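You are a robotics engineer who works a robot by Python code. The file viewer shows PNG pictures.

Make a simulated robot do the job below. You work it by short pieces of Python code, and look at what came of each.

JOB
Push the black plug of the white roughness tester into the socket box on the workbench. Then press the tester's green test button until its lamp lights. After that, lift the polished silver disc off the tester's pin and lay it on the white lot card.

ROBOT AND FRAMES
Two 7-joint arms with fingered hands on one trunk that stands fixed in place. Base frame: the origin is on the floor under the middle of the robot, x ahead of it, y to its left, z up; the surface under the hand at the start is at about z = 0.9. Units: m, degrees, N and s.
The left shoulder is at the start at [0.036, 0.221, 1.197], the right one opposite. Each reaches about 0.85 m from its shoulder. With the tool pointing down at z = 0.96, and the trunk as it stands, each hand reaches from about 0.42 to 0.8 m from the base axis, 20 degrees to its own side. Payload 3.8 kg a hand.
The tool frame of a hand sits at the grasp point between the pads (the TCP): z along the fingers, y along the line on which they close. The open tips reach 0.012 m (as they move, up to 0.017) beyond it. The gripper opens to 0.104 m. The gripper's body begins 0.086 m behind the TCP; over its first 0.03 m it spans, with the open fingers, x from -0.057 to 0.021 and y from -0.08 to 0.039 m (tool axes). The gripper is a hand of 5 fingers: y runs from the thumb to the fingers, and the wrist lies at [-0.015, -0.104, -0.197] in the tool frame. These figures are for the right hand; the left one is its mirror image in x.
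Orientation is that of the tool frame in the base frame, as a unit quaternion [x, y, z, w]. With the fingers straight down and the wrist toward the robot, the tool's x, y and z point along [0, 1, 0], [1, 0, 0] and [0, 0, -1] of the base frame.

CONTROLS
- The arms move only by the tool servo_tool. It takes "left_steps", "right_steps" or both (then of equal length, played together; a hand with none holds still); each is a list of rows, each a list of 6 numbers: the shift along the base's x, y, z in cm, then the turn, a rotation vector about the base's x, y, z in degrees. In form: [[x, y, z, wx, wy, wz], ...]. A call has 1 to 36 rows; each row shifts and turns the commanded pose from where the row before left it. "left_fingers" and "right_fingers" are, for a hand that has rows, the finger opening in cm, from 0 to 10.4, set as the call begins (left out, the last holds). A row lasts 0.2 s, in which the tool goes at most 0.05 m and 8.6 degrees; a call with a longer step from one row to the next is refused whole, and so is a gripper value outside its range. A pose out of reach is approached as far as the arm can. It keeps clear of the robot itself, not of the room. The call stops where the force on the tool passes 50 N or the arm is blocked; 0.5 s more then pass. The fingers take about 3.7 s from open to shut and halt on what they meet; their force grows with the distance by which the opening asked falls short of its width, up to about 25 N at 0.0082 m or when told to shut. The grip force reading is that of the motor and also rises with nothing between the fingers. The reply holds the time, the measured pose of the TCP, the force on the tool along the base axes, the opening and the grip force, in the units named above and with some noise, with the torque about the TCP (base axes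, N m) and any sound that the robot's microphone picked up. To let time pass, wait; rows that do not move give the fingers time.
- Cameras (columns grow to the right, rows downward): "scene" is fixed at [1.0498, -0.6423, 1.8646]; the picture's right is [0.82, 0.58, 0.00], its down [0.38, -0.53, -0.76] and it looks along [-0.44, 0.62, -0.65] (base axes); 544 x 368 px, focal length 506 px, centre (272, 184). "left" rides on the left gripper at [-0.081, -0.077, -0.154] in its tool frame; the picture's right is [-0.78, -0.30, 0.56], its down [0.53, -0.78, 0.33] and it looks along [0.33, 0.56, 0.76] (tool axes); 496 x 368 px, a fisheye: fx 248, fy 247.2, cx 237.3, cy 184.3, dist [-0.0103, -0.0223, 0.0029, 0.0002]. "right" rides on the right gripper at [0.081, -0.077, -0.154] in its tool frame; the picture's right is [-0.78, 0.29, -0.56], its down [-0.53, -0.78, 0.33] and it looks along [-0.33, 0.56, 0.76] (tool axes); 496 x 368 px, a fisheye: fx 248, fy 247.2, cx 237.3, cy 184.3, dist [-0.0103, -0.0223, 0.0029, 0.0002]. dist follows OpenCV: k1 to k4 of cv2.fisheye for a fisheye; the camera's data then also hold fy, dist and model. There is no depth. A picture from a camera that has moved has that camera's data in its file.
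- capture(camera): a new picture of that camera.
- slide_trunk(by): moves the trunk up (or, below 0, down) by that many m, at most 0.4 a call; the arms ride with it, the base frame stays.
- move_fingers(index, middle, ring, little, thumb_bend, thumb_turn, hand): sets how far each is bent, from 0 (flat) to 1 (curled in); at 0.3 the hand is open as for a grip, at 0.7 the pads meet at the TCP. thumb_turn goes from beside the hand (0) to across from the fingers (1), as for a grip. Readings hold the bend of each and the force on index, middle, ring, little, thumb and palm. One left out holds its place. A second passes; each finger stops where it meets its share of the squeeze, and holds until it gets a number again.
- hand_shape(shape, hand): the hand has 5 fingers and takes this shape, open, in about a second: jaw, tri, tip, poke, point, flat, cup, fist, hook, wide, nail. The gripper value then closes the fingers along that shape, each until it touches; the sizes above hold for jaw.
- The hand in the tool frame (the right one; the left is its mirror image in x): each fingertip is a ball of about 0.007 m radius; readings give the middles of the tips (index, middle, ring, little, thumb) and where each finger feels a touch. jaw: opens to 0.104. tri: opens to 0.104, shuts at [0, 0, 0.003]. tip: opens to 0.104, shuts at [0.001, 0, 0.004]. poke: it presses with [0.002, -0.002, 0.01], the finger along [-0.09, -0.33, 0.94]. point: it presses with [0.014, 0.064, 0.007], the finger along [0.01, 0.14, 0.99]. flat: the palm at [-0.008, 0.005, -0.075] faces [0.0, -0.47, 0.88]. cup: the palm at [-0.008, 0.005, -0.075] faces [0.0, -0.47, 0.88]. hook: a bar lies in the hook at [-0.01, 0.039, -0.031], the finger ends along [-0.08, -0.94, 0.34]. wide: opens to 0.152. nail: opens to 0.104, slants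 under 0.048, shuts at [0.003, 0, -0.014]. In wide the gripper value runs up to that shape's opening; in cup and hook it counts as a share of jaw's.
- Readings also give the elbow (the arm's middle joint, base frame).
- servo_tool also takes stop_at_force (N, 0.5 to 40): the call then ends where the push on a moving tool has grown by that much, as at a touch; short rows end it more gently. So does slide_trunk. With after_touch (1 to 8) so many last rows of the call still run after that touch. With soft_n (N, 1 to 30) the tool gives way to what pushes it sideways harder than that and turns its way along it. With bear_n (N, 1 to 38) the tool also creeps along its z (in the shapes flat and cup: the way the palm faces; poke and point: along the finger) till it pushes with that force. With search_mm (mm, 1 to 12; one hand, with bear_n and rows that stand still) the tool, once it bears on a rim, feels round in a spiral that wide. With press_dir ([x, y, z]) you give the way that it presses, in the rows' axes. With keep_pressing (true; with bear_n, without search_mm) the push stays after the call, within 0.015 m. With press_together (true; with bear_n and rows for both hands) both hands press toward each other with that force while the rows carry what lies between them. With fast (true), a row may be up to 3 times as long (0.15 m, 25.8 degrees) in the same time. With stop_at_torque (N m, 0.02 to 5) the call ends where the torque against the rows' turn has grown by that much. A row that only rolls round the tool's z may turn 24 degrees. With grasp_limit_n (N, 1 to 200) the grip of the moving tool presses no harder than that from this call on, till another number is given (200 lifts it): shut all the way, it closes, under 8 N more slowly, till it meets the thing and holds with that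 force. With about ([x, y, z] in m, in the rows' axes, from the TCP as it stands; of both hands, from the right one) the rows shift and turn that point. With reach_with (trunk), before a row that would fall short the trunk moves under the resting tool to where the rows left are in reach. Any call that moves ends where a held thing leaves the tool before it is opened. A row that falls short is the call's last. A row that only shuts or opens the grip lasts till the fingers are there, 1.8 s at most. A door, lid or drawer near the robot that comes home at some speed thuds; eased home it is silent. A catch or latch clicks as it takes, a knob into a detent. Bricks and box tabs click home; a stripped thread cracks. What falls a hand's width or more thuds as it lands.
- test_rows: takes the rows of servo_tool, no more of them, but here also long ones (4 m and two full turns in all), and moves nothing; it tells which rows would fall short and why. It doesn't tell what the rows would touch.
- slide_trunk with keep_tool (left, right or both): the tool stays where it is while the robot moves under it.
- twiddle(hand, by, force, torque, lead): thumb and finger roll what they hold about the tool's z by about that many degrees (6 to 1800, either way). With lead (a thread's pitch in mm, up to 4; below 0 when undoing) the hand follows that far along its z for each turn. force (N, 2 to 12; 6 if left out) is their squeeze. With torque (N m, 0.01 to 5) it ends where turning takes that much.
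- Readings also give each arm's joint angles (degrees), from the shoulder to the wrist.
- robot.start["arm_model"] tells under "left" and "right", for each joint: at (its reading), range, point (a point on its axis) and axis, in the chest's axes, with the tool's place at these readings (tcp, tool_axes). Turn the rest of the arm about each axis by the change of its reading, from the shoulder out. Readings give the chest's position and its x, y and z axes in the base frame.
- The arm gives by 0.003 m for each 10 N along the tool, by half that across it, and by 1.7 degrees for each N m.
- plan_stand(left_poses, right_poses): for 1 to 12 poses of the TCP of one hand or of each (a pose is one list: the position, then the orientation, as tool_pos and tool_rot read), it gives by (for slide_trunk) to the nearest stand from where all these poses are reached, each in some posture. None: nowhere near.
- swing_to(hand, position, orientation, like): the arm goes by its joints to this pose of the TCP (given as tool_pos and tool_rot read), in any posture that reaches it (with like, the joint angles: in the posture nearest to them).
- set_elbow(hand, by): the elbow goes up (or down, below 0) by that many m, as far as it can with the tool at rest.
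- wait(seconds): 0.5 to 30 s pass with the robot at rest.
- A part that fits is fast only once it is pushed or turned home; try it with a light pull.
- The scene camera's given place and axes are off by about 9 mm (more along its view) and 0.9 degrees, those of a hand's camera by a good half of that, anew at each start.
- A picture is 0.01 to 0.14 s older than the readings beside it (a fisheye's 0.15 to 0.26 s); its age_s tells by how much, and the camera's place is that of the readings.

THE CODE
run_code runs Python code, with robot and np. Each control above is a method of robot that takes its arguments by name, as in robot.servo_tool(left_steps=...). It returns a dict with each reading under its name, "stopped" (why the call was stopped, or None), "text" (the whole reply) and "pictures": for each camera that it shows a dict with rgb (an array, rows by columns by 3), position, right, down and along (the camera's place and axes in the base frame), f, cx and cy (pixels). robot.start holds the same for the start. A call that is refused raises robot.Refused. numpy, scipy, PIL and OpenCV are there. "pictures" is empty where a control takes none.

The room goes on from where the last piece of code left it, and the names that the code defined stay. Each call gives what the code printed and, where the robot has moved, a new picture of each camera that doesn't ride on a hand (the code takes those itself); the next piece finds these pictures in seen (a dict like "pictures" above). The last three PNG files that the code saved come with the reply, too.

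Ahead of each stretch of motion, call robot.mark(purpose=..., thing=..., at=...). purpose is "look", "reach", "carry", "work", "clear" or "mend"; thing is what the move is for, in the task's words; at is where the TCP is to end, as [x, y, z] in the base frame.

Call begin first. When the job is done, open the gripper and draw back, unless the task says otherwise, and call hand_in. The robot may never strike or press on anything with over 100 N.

Request:
begin()

```text
The code runs in /workdir/runs/start0.
clock: 0.0
left_tool_pos: [0.4435, 0.3551, 1.2495]
left_tool_rot: [0.708, 0.706, 0.0, 0.0]
left_ft_force: [-0.4, -1.1, 0.0]
left_wrist_torque: [-0.01, -0.01, -0.01]
left_grip_width: 0.1037
left_grip_force: 0.0
left_shape: jaw
left_bend: [0.3, 0.3, 0.3, 0.3, 0.3, 0.97]
left_finger forces: [0.0, 0.1, 0.0, 0.0, 0.1, 0.0]
left_fingertips: [[-0.0062, 0.0585, 0.003], [0.0122, 0.0585, 0.0043], [0.0281, 0.0609, -0.0001], [0.0427, 0.0564, -0.0187], [0.0001, -0.0586, 0.002]]
left_joint angles: [79.5, 65.4, -23.6, 106.3, 75.0, -110.3, 26.3]
left_elbow: [0.1705, 0.4802, 1.1877]
right_tool_pos: [0.4934, -0.1138, 1.2085]
right_tool_rot: [0.707, 0.708, 0.0, 0.0]
right_ft_force: [-0.8, 0.0, 0.1]
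right_wrist_torque: [0.03, -0.01, -0.04]
right_grip_width: 0.1039
right_grip_force: 0.1
right_shape: jaw
right_bend: [0.3, 0.3, 0.3, 0.3, 0.3, 0.97]
right_finger forces: [0.1, 0.0, 0.0, 0.1, 0.0, 0.1]
right_fingertips: [[0.0057, 0.0589, 0.0028], [-0.0105, 0.0593, 0.004], [-0.0275, 0.0591, 0.0003], [-0.0428, 0.0569, -0.019], [-0.0002, -0.0591, 0.0016]]
right_joint angles: [99.4, 38.6, -58.6, 106.0, -112.2, 105.1, -122.6]
right_elbow: [0.2787, -0.3841, 1.2324]
trunk travel left (down, up): [-0.272, 0.185]
chest position: [-0.0039, 0.0005, 1.2003]
chest axes: [[0.9958, 0.0002, -0.0913], [-0.0002, 1.0, -0.0001], [0.0913, 0.0001, 0.9958]]
at 0 s; pictures: scene
```

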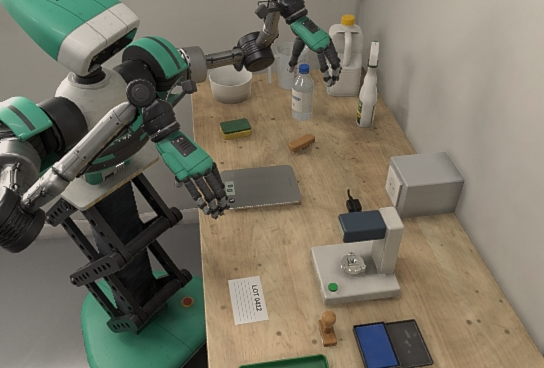

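```python
from PIL import Image
import cv2, json
print(robot.start.keys())
def save(p,name,box=None,s=2):
    im=Image.fromarray(p['rgb'])
    if box: im=im.crop(box)
    im=im.resize((im.width*s,im.height*s),Image.LANCZOS); im.save(name)
P={}
for c in ['scene','left','right']:
    r=robot.capture(camera=c); P[c]=r['pictures'][c]
    print(c,{k:v for k,v in P[c].items() if k!='rgb'})
save(P['scene'],'s.png',(290,130,480,330),5)
save(P['left'],'l.png');save(P['right'],'r.png')
print(robot.start['arm_model'])
```

```text
dict_keys(['stopped', 'text', 'clock', 'left_tool_pos', 'left_tool_rot', 'left_ft_force', 'left_wrist_torque', 'left_grip_width', 'left_grip_force', 'left_shape', 'left_bend', 'left_finger forces', 'left_fingertips', 'left_joint angles', 'left_elbow', 'right_tool_pos', 'right_tool_rot', 'right_ft_force', 'right_wrist_torque', 'right_grip_width', 'right_grip_force', 'right_shape', 'right_bend', 'right_finger forces', 'right_fingertips', 'right_joint angles', 'right_elbow', 'trunk travel left (down, up)', 'chest position', 'chest axes', 'pictures', 'arm_model'])
scene {'position': array([ 1.0498, -0.6423,  1.8646]), 'right': array([0.8181, 0.5751, 0.    ]), 'down': array([ 0.3758, -0.5347, -0.7569]), 'along': array([-0.4353,  0.6192, -0.6535]), 'f': 505.5, 'cx': 272.0, 'cy': 184.0, 'age_s': 0.092}
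left {'position': array([0.3672, 0.2737, 1.4033]), 'right': array([-0.2948, -0.777 , -0.5563]), 'down': array([-0.7776,  0.5333, -0.3329]), 'along': array([ 0.5554,  0.3345, -0.7613]), 'f': 248.0, 'cx': 237.3, 'cy': 184.3, 'fy': 247.2, 'dist': array([-0.0103, -0.0223,  0.0029,  0.0002]), 'model': 'fisheye', 'age_s': 0.25}
right {'position': array([ 0.4165, -0.0339,  1.3631]), 'right': array([ 0.2989, -0.7746,  0.5572]), 'down': array([-0.776 , -0.5372, -0.3305]), 'along': array([ 0.5554, -0.3337, -0.7617]), 'f': 248.0, 'cx': 237.3, 'cy': 184.3, 'fy': 247.2, 'dist': array([-0.0103, -0.0223,  0.0029,  0.0002]), 'model': 'fisheye', 'age_s': 0.222}
{'left': {'at': [79.53, 65.39, -23.65, 106.32, 74.96, -110.34, 26.34], 'range': [[-66.0, 170.0], [-23.0, 147.0], [-147.0, 147.0], [2.0, 144.0], [-164.0, 164.0], [-115.0, 115.0], [-172.0, 172.0]], 'point': [[0.0397, 0.152, 0.0002], [0.0397, 0.221, 0.0003], [0.0756, 0.3007, -0.0064], [0.1748, 0.4816, 0.0029], [0.2316, 0.4624, 0.094], [0.3182, 0.3696, 0.2774], [0.3552, 0.3696, 0.2367]], 'axis': [[0.0, -1.0, -0.0001], [0.1814, -0.0001, 0.9834], [-0.4095, -0.9092, 0.0755], [0.7462, -0.3815, -0.5455], [-0.3885, 0.4158, -0.8223], [-0.3283, -0.8963, -0.2981], [-0.6722, -0.0001, 0.7404]], 'slides': [False, False, False, False, False, False, False], 'tcp': [0.4403, 0.3546, 0.0905], 'tool_axes': [[-0.0002, 1.0, -0.0001], [0.9958, 0.0002, 0.0913], [0.0913, -0.0001, -0.9958]]}, 'right': {'at': [99.44, 38.61, -58.58, 106.05, -112.18, 105.14, -122.61], 'range': [[-66.0, 170.0], [-23.0, 147.0], [-147.0, 147.0], [2.0, 144.0], [-164.0, 164.0], [-115.0, 115.0], [-172.0, 172.0]], 'point': [[0.0397, -0.1522, 0.0002], [0.0397, -0.2212, 0.0002], [0.1072, -0.2758, 0.0115], [0.2778, -0.3837, 0.0555], [0.3253, -0.3106, 0.121], [0.372, -0.1292, 0.2421], [0.4089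, -0.1292, 0.2014]], 'axis': [[0.0, -1.0, -0.0001], [0.1643, 0.0001, -0.9864], [0.7708, -0.624, 0.1283], [-0.4611, -0.4075, 0.7883], [0.2094, 0.8133, 0.5429], [-0.6245, 0.5384, -0.5658], [0.6716, 0.0004, -0.7409]], 'slides': [False, False, False, False, False, False, False], 'tcp': [0.4938, -0.1141, 0.0551], 'tool_axes': [[-0.0008, 1.0, -0.0001], [0.9959, 0.0008, 0.0905], [0.0905, 0.0, -0.9959]]}}
at 0 s; pictures: s.png, l.png, r.png
```

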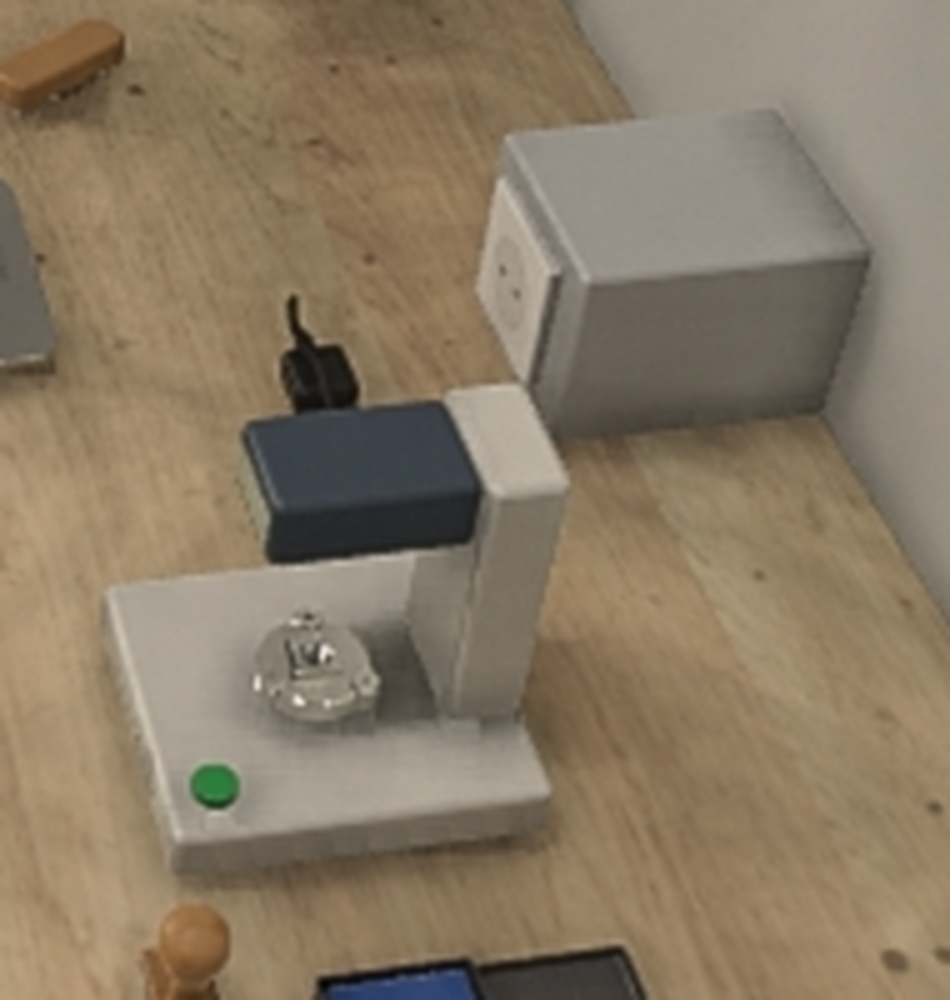

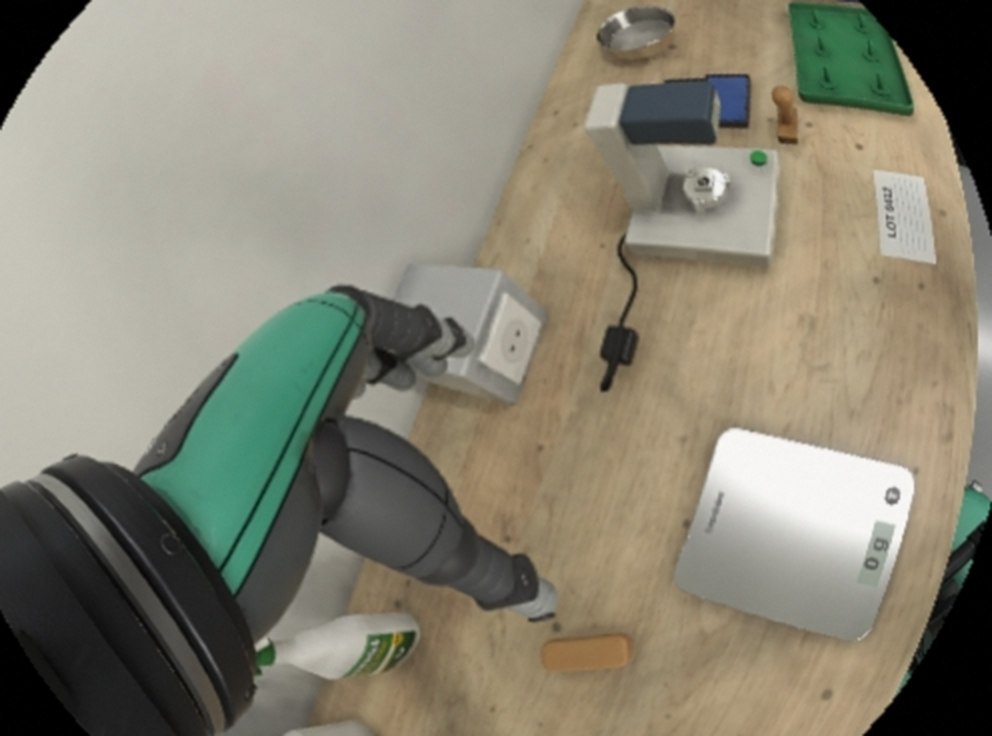

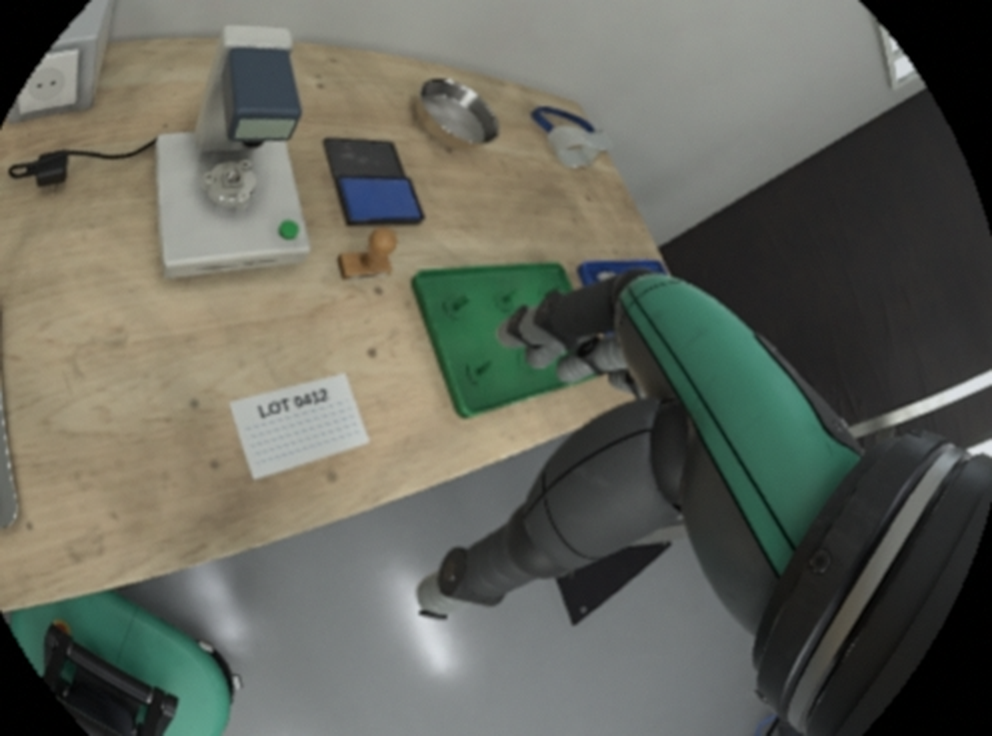

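```python
from scipy.spatial.transform import Rotation as Rot
from PIL import ImageDraw
def ray(p,u,v):
    if p.get('model')=='fisheye':
        x=(u-p['cx'])/p['f']; y=(v-p['cy'])/p['fy']; td=np.hypot(x,y); th=td; k=p['dist']
        for i in range(30):
            th=td/(1+k[0]*th**2+k[1]*th**4+k[2]*th**6+k[3]*th**8)
        s=np.sin(th)/max(td,1e-9); d=np.array([x*s,y*s,np.cos(th)])
    else:
        d=np.array([(u-p['cx'])/p['f'],(v-p['cy'])/p['f'],1]); d/=np.linalg.norm(d)
    return np.array(p['position']), d[0]*np.array(p['right'])+d[1]*np.array(p['down'])+d[2]*np.array(p['along'])
def proj(p,X):
    X=np.asarray(X,float); d=X-p['position']; x=d@p['right'];y=d@p['down'];z=d@p['along']
    if p.get('model')=='fisheye':
        r=np.hypot(x,y); th=np.arctan2(r,z);k=p['dist']; td=th*(1+k[0]*th**2+k[1]*th**4+k[2]*th**6+k[3]*th**8)
        r=np.maximum(r,1e-12)
        return np.stack([p['cx']+p['f']*td*x/r,p['cy']+p['fy']*td*y/r],-1)
    return np.stack([p['cx']+p['f']*x/z,p['cy']+p['f']*y/z],-1)
def onz(p,u,v,z):
    o,d=ray(p,u,v); return o+d*(z-o[2])/d[2]
def tri(*obs):
    A=np.zeros((3,3));b=np.zeros(3)
    for p,u,v in obs:
        o,d=ray(p,u,v);M=np.eye(3)-np.outer(d,d);A+=M;b+=M@o
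    X=np.linalg.solve(A,b)
    res=[np.linalg.norm(np.cross(X-ray(*ob)[0],ray(*ob)[1]))*1000 for ob in obs]
    return X.round(4),np.round(res,1)
def avg(c,n=8):
    L=[robot.capture(camera=c)['pictures'][c] for i in range(n)]
    p=dict(L[-1]); p['rgb']=np.mean([q['rgb'].astype(float) for q in L],0).round().astype(np.uint8)
    for k in ['position','right','down','along']: p[k]=np.mean([q[k] for q in L],0)
    return p
def zoom(p,name,box,s=8,gamma=1.0,pts=None,step=10):
    a=(255*(p['rgb']/255.)**gamma).astype(np.uint8)
    im=Image.fromarray(a).crop(box); im=im.resize((im.width*s,im.height*s),Image.BICUBIC)
    d=ImageDraw.Draw(im)
    for u in range((box[0]//step+1)*step,box[2],step):
        x=(u-box[0]+.5)*s; d.line([x,0,x,8],fill=(255,0,0)); d.text((x+2,8),str(u),fill=(255,0,0))
    for v in range((box[1]//step+1)*step,box[3],step):
        y=(v-box[1]+.5)*s; d.line([0,y,8,y],fill=(255,0,0)); d.text((10,y-5),str(v),fill=(255,0,0))
    if pts is not None:
        for u,v in pts:
            x=(u-box[0]+.5)*s;y=(v-box[1]+.5)*s; d.ellipse([x-2,y-2,x+2,y+2],fill=(0,255,255))
    im.save(name)
np.set_printoptions(precision=4,suppress=True,linewidth=150)
P={c:avg(c) for c in ['scene','left','right']}
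print(robot.capture(camera='scene')['text'][:200])
zoom(P['left'],'l.png',(220,110,340,210),8,0.6)
zoom(P['right'],'r.png',(0,10,110,110),9,0.6)
zoom(P['scene'],'s.png',(330,150,420,225),11,0.6)
```

```text
taken
at 0 s; pictures: l.png, r.png, s.png
```

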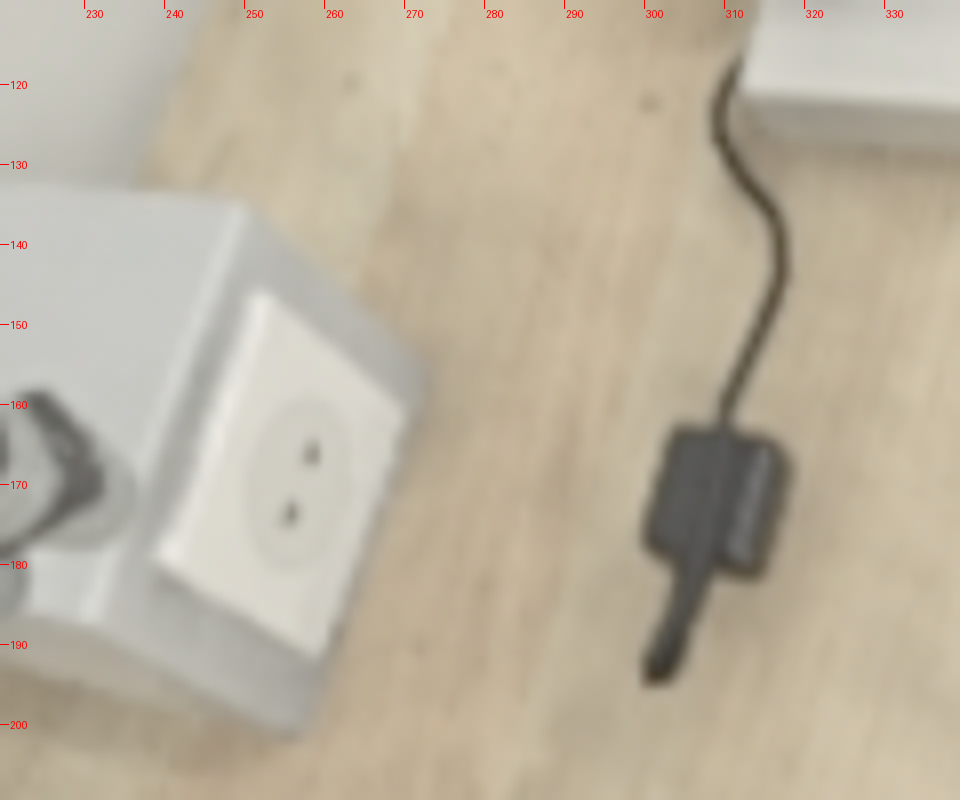

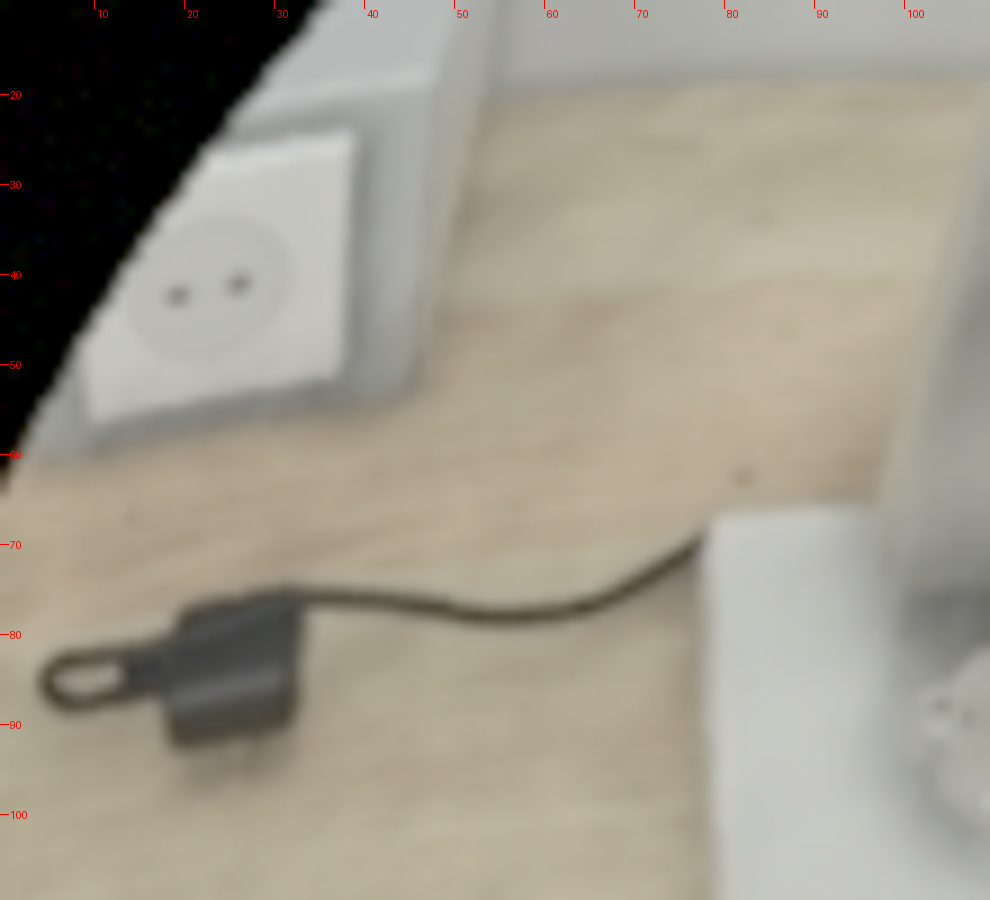

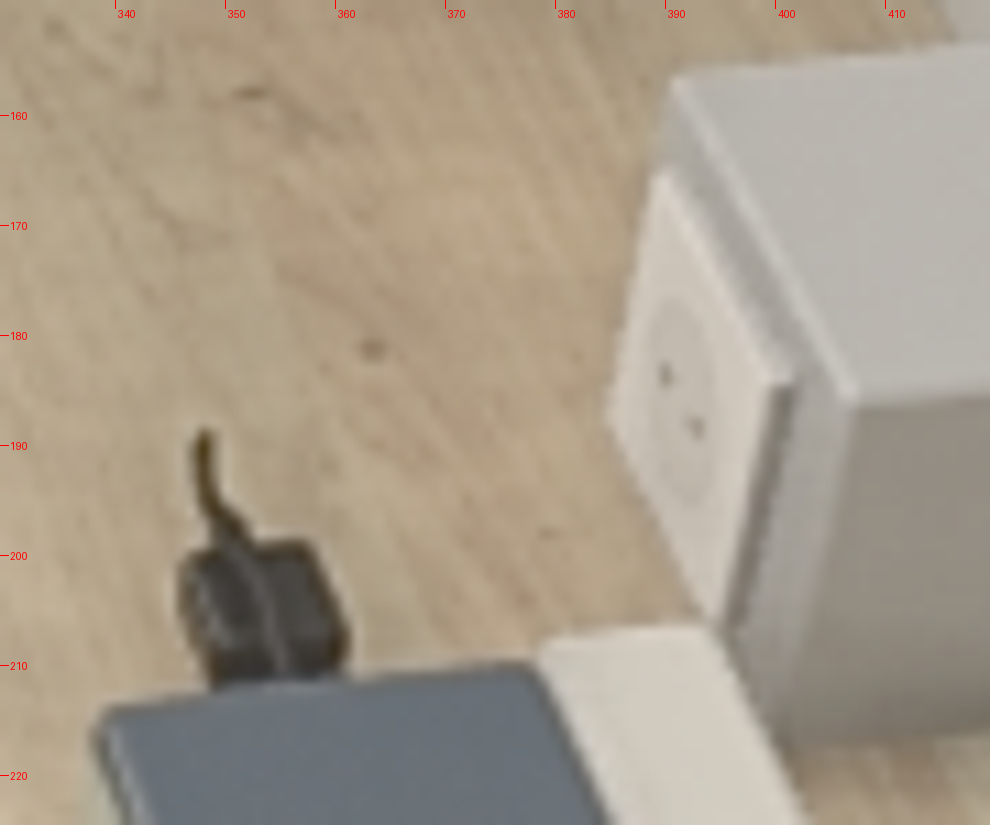

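```python
S,L,R=P['scene'],P['left'],P['right']
print('hole R',tri((S,392.8,188.3),(L,258.5,166.2),(R,26,41)))
print('hole L',tri((S,390,183.5),(L,255.8,173.7),(R,19.3,42.3)))
print('plate TR',tri((S,400.3,184.7),(L,252.7,146),(R,38.6,24.5)))
print('box TR',tri((S,406.8,185.8),(L,250,135),(R,47.5,18.5)))
print('box TL',tri((S,391,157),(L,231,187)))
print('box BR',tri((L,273,156),(R,46,53)))
print('loop end',tri((S,348,190),(L,301.3,194.5),(R,4.5,85.5)))
print('plug ctr',tri((S,353.5,205),(L,309,172),(R,25.5,84)))
print('button',tri((S,332.6,286.6),(L,379,78.7),(R,144,114.5)))
print('knot',tri((S,363.3,181.3),(L,272,190.3)),tri((L,300.7,122.3),(R,82,62.5)))
zoom(L,'l.png',(285,150,335,200),18,0.5,step=5)
zoom(R,'r.png',(0,62,50,108),18,0.5,step=5)
zoom(S,'s.png',(335,182,372,220),22,0.5,step=5)
```

```text
hole R (array([0.7144, 0.4133, 0.9435]), array([5.6, 5.6, 9.4]))
hole L (array([0.6998, 0.4265, 0.9443]), array([5.4, 5.2, 9. ]))
plate TR (array([0.7398, 0.3922, 0.9862]), array([ 6.7,  5.2, 10.7]))
box TR (array([0.7603, 0.3826, 0.9982]), array([5.8, 4.5, 9.2]))
box TL (array([0.6743, 0.4736, 0.9894]), array([1.5, 1.5]))
box BR (array([0.7476, 0.3736, 0.9008]), array([3., 3.]))
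loop end (array([0.6044, 0.3591, 0.9182]), array([5.2, 6.2, 7.2]))
plug ctr (array([0.6443, 0.3196, 0.9107]), array([4.3, 5.3, 6. ]))
button (array([0.7437, 0.0344, 0.9243]), array([2.2, 5.6, 5.4]))
knot (array([0.6368, 0.4015, 0.9355]), array([4.2, 4.2])) (array([0.7861, 0.2652, 0.901 ]), array([2.6, 2.6]))
at 0 s; pictures: l.png, r.png, s.png
```

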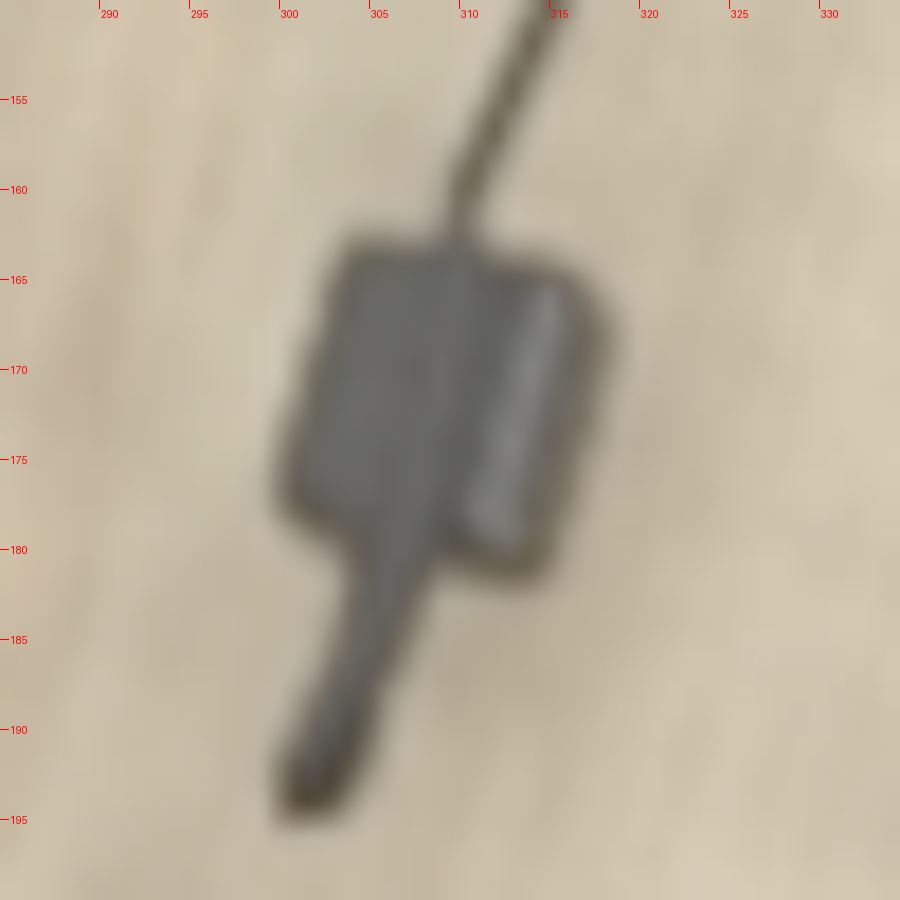

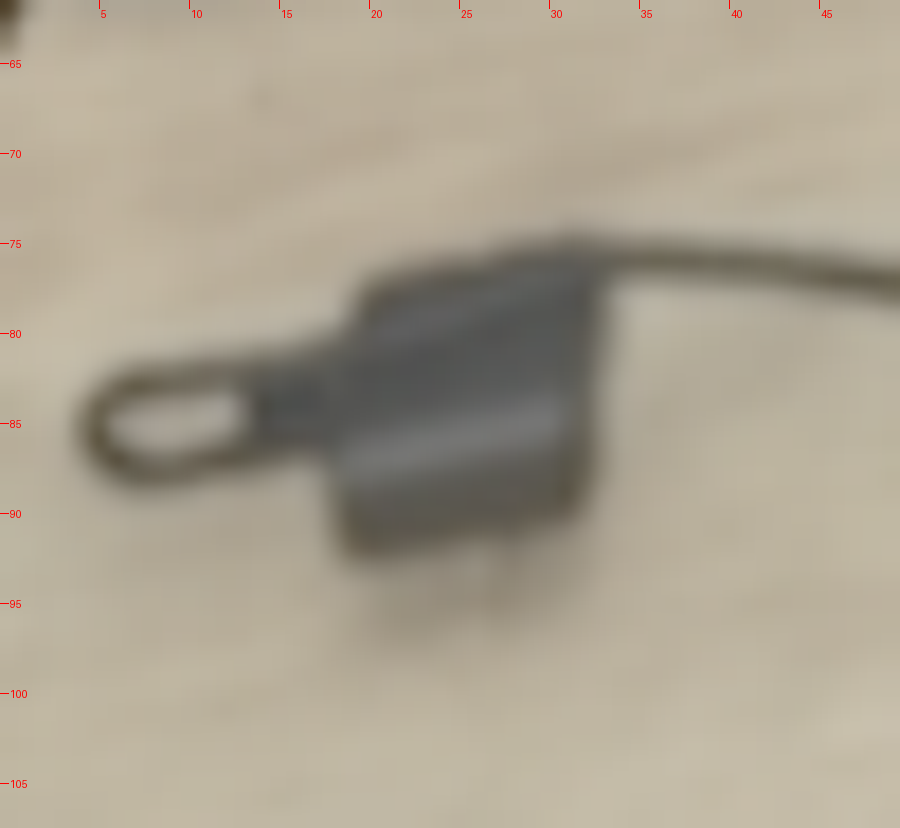

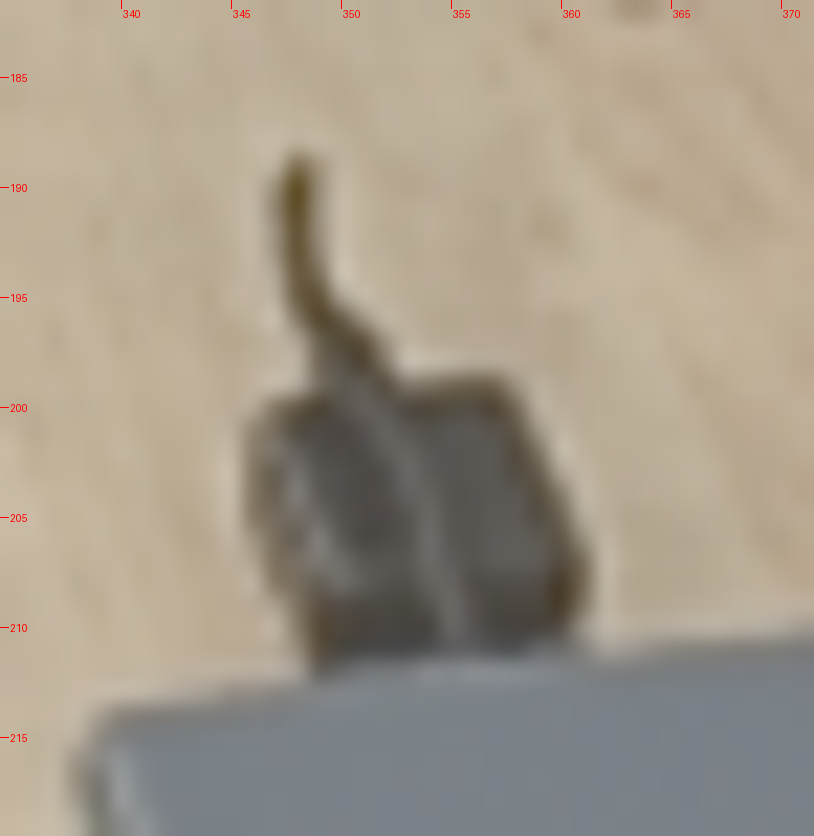

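```python
import time
def avgf(c,n=8):
    Ls=[robot.capture(camera=c)['pictures'][c] for i in range(n)]
    p=dict(Ls[-1]); p['fl']=np.mean([q['rgb'].astype(np.float32) for q in Ls],0); p['rgb']=p['fl'].round().astype(np.uint8)
    for k in ['position','right','down','along']: p[k]=np.mean([q[k] for q in Ls],0)
    return p
t=time.time()
P0={c:avgf(c,24) for c in ['scene','left','right']}
print(time.time()-t)
S,L,R=P0['scene'],P0['left'],P0['right']
def stretch(p,name,box,s,lo,hi,sharp=1.0):
    a=p['fl']; a=a+sharp*(a-cv2.GaussianBlur(a,(0,0),1.2))
    q=dict(p); q['rgb']=np.clip((a-lo)/(hi-lo)*255,0,255).astype(np.uint8)
    zoom(q,name,box,s,step=5)
stretch(L,'l.png',(285,145,335,200),16,90,190)
stretch(R,'r.png',(0,62,55,108),16,70,170)
stretch(S,'s.png',(330,182,375,220),20,40,170,0.3)
```

```text
13.547162771224976
at 0 s; pictures: l.png, r.png, s.png
```

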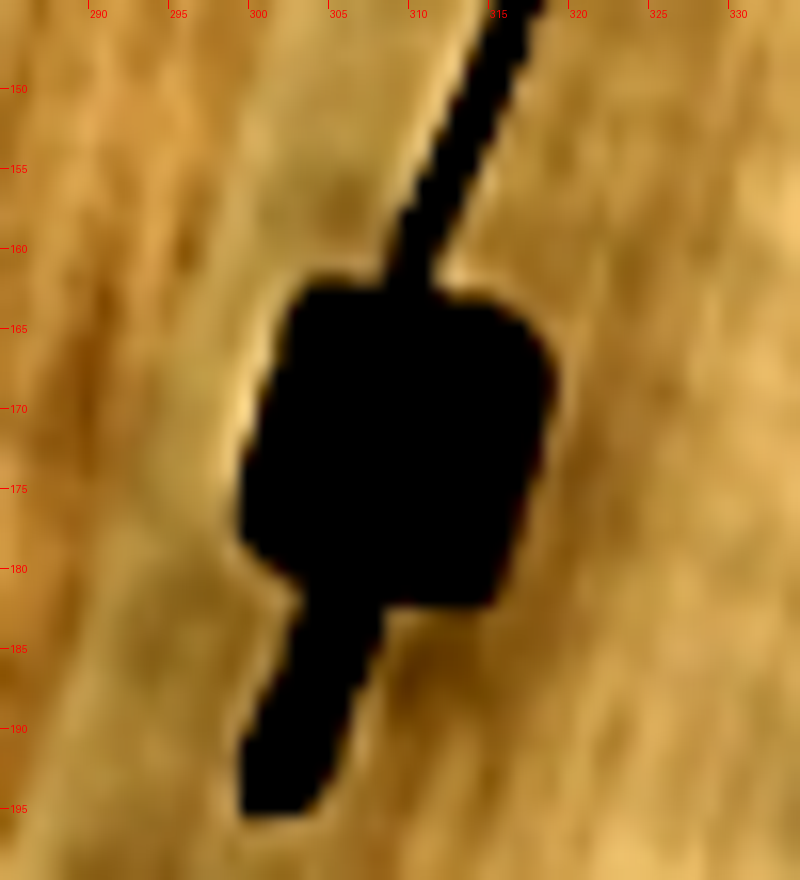

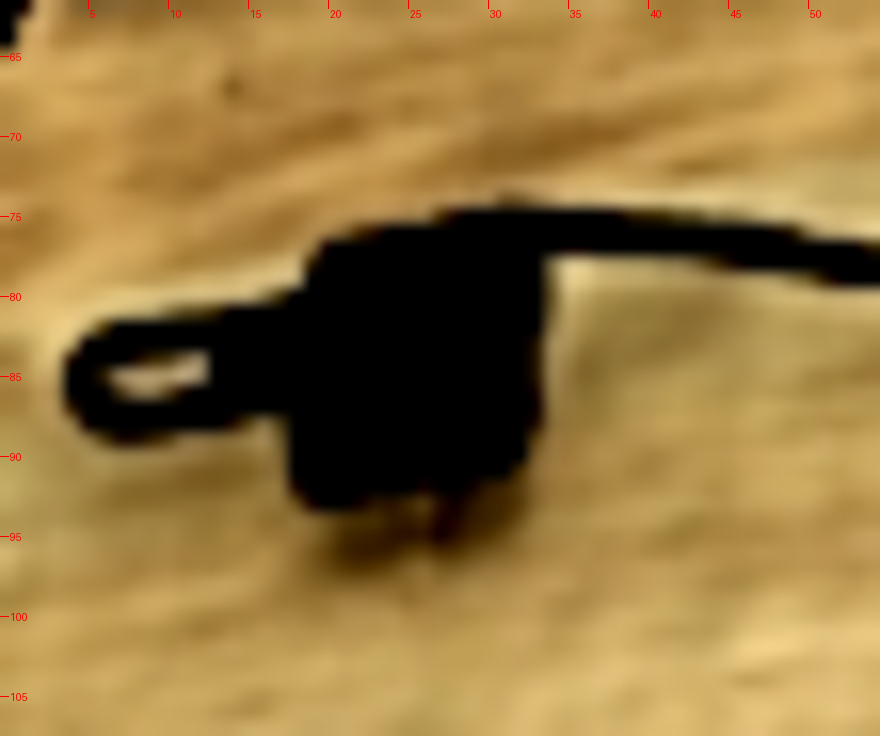

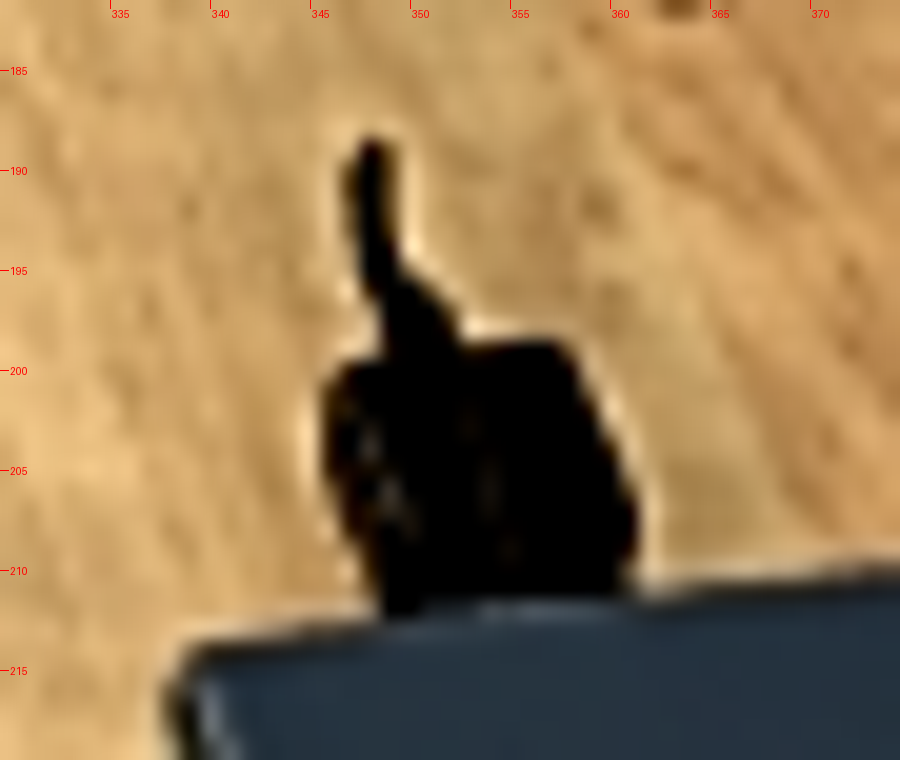

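```python
def ortho(p,x0,x1,y0,y1,z=0.9,res=0.001):
    xs=np.arange(x1,x0,-res); ys=np.arange(y1,y0,-res)
    X,Y=np.meshgrid(xs,ys,indexing='ij')
    W=np.stack([X,Y,np.full_like(X,z)],-1)
    uv=proj(p,W).astype(np.float32)
    return cv2.remap(p['rgb'],uv[...,0],uv[...,1],cv2.INTER_CUBIC),uv
def osave(p,name,x0,x1,y0,y1,z=0.9,res=0.001,g=0.1):
    a,_=ortho(p,x0,x1,y0,y1,z,res); im=Image.fromarray(a); d=ImageDraw.Draw(im)
    for x in np.arange(np.ceil(x0/g)*g,x1,g):
        d.line([0,(x1-x)/res,10,(x1-x)/res],fill='red'); d.text((12,(x1-x)/res-5),'x%.2f'%x,fill='red')
    for y in np.arange(np.ceil(y0/g)*g,y1,g):
        d.line([(y1-y)/res,0,(y1-y)/res,10],fill='red'); d.text(((y1-y)/res,12),'y%.2f'%y,fill='red')
    im.save(name)
for p,n in [(S,'s.png'),(L,'l.png'),(R,'r.png')]: osave(p,n,0.3,1.1,-0.25,0.75)
```

```text
at 0 s; pictures: s.png, l.png, r.png
```

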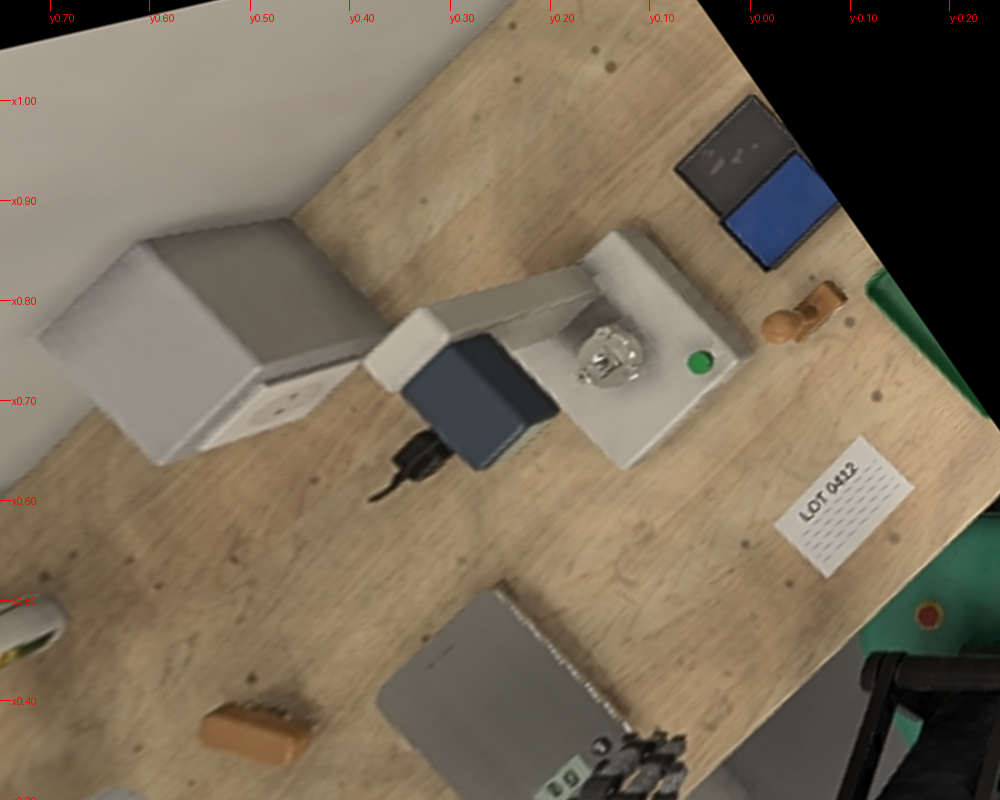

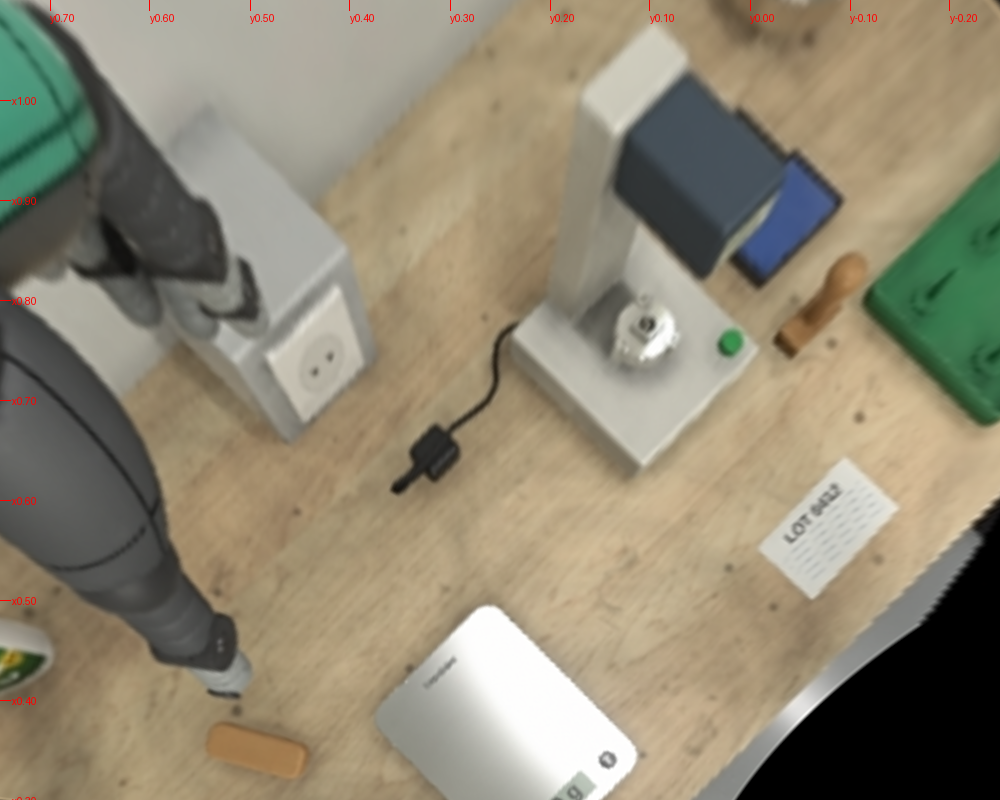

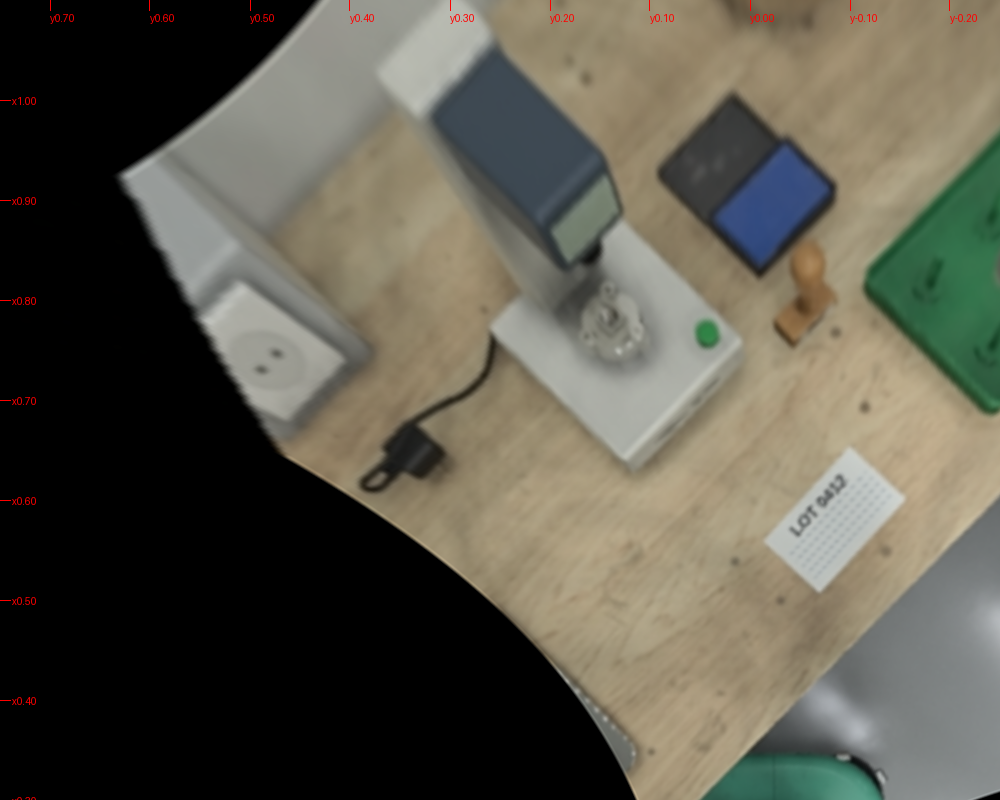

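```python
from scipy.optimize import least_squares
def o2uv(p,px,py,z=0.9): return proj(p,[1.1-py/1000,0.75-px/1000,z])
def refine_dark(p,u,v,r=3):
    g=cv2.cvtColor(p['fl'],cv2.COLOR_RGB2GRAY)
    d=cv2.GaussianBlur(g,(0,0),3)-cv2.GaussianBlur(g,(0,0),0.8)
    u0,v0=int(round(u)),int(round(v))
    sub=d[v0-2:v0+3,u0-2:u0+3]; j,i=np.unravel_index(sub.argmax(),sub.shape); u0+=i-2; v0+=j-2
    du=0.5*(d[v0,u0-1]-d[v0,u0+1])/(d[v0,u0-1]-2*d[v0,u0]+d[v0,u0+1]); dv=0.5*(d[v0-1,u0]-d[v0+1,u0])/(d[v0-1,u0]-2*d[v0,u0]+d[v0+1,u0])
    return np.array([u0+du,v0+dv])
knots={'k1':{'S':(877,397),'L':(860,417),'R':(865,407)},
'k2':{'S':(850,322),'L':(836,341),'R':(836,331)},
'k3':{'S':(746,544),'L':(729,568),'R':(735,561)},
'k4':{'S':(790,584),'L':(774,607),'R':(780,600)},
'k5':{'S':(894,538),'L':(878,559),'R':(886,550)},
'k6':{'S':(315,480),'L':(296,511)},
'k7':{'S':(251,679),'L':(237,710)},
'k8':{'S':(517,80),'L':(495,108)},
'k9':{'S':(512,26),'L':(490,53)},
'k10':{'S':(595,50),'L':(573,75),'R':(570,61)},
'k11':{'S':(611,67),'R':(587,78)},
'k12':{'L':(485,315),'R':(485,310)},
'k13':{'L':(643,756),'R':(651,752)},
'k14':{'S':(426,638),'L':(410,668)},
'k15':{'S':(234,560),'L':(217,592)},
}
V={'S':S,'L':L,'R':R}; CAM={'S':'scene','L':'left','R':'right'}
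OBS=[] # (name, view, u, v, sigma)
for k,d in knots.items():
    for vn,(px,py) in d.items():
        uv=o2uv(V[vn],px,py); uv2=refine_dark(V[vn],*uv)
        if np.linalg.norm(uv2-uv)>1.5: uv2=uv; print(k,vn,'kept')
        OBS.append((k,vn,*uv2,0.3))
card={'kc1':{'S':(862,436),'L':(846,457),'R':(850,447)},'kc2':{'S':(914,487),'L':(899,508),'R':(906,498)},'kc3':{'S':(827,577),'L':(812,599),'R':(819,592)},'kc4':{'S':(775,525),'L':(758,548),'R':(764,541)}}
for k,d in card.items():
    for vn,(px,py) in d.items(): OBS.append((k,vn,*o2uv(V[vn],px,py),0.6))
for k,d in {'holeR':{'S':(392.8,188.3),'L':(258.5,166.2),'R':(26,41)},'holeL':{'S':(390,183.5),'L':(255.8,173.7),'R':(19.3,42.3)}}.items():
    for vn,uv in d.items(): OBS.append((k,vn,*refine_dark(V[vn],*uv),0.25))
def green_c(p,u,v,r=9):
    a=p['fl'][int(v)-r:int(v)+r+1,int(u)-r:int(u)+r+1]; w=np.clip(a[...,1]-a[...,0]-15,0,40)
    yy,xx=np.mgrid[:w.shape[0],:w.shape[1]]; return np.array([int(u)-r+(w*xx).sum()/w.sum(),int(v)-r+(w*yy).sum()/w.sum()])
for vn,uv in {'S':(332.6,286.6),'L':(379,78.7),'R':(144,114.5)}.items(): OBS.append(('button',vn,*green_c(V[vn],*uv),0.5))
def corr(p,e):
    q=dict(p); M=np.stack([p['right'],p['down'],p['along']],1); 
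    U,_,Vt=np.linalg.svd(M); M=U@Vt
    M2=M@Rot.from_rotvec(e[3:]).as_matrix(); q['position']=p['position']+M@e[:3]
    q['right'],q['down'],q['along']=M2.T; return q
def bundle(zprior=(0.89,0.02),verbose=True):
    names=sorted({o[0] for o in OBS}); vns=list(V)
    X0=[]
    for n in names:
        ob=[(V[o[1]],o[2],o[3]) for o in OBS if o[0]==n]
        X0.append(tri(*ob)[0])
    ci={'scene':0,'left':1,'right':2}
    nv=len(vns)
    def unpack(x): return x[:18].reshape(3,6),x[18],x[19:19+6*nv].reshape(nv,6),x[19+6*nv:].reshape(-1,3)
    idx={vn:[i for i,o in enumerate(OBS) if o[1]==vn] for vn in vns}
    pi=np.array([names.index(o[0]) for o in OBS]); UV=np.array([o[2:4] for o in OBS],float); SG=np.array([o[4] for o in OBS])
    isk=np.array([n.startswith('k') for n in names])
    def f(x):
        E,z,D,X=unpack(x); r=np.zeros((len(OBS),2))
        for j,vn in enumerate(vns):
            i=idx[vn]
            if i: r[i]=(proj(corr(V[vn],E[ci[CAM[vn]]]+D[j]),X[pi[i]])-UV[i])/SG[i,None]
        pr=[E[0]/np.array([.006,.006,.01,.01,.01,.01]),(E[1:]/np.array([.003,.003,.005,.006,.006,.006])).ravel(),[(z-zprior[0])/zprior[1]],(X[isk,2]-z)/0.0003,(D/np.array([.0004]*3+[.001]*3)).ravel()]
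        return np.concatenate([r.ravel()]+pr)
    x0=np.concatenate([np.zeros(18),[0.89],np.zeros(6*nv),np.ravel(X0)])
    s=least_squares(f,x0,loss='soft_l1',x_scale=0.001)
    E,z,D,X=unpack(s.x); r=f(s.x)[:2*len(OBS)].reshape(-1,2)*SG[:,None]
    if verbose:
        print('z',z,'rms',np.sqrt((r**2).mean())); print(np.c_[E[:,:3]*1000,np.degrees(E[:,3:])].round(2))
        for o,rr in zip(OBS,r):
            if np.linalg.norm(rr)>1: print(o[0],o[1],rr)
    return {c:E[i] for c,i in ci.items()},z,dict(zip(names,X)),{vn:corr(V[vn],E[ci[CAM[vn]]]+D[j]) for j,vn in enumerate(vns)}
E,ZT,PT,VC=bundle()
for k in PT: print(k,PT[k])
print(np.linalg.norm(PT['holeL']-PT['holeR']))
zoom(S,'s.png',(300,200,410,310),9)
zoom(L,'l.png',(285,35,400,140),9)
zoom(R,'r.png',(65,5,170,145),7)
```

```text
z 0.8894316764710847 rms 0.12247380697884358
[[ 2.54 -2.65 -2.72  0.34 -0.7  -0.53]
 [-0.52 -2.21 -2.46 -0.3  -0.    0.16]
 [-2.31  1.98  2.05 -0.79 -0.28  0.31]]
button [0.7328 0.0346 0.9311]
holeL [0.6883 0.4182 0.9554]
holeR [0.7023 0.4051 0.955 ]
k1 [ 0.6875 -0.1166  0.8895]
k10 [1.0356 0.1762 0.8895]
k11 [1.0184 0.1595 0.8894]
k12 [0.7897 0.2658 0.8894]
k13 [0.3424 0.1036 0.8894]
k14 [0.4313 0.3426 0.8894]
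k15 [0.5099 0.5399 0.8894]
k2 [ 0.7626 -0.0882  0.8894]
k3 [0.5342 0.016  0.8894]
k4 [ 0.4944 -0.0299  0.8894]
k5 [ 0.543  -0.1367  0.8894]
k6 [0.5917 0.459  0.8895]
k7 [0.388  0.5205 0.8894]
k8 [1.0042 0.2548 0.8894]
k9 [1.0591 0.2602 0.8894]
kc1 [ 0.6471 -0.1024  0.8895]
kc2 [ 0.5956 -0.1573  0.8895]
kc3 [ 0.5022 -0.0691  0.8895]
kc4 [ 0.5543 -0.0142  0.8894]
0.019208015049663272
at 0 s; pictures: s.png, l.png, r.png
```

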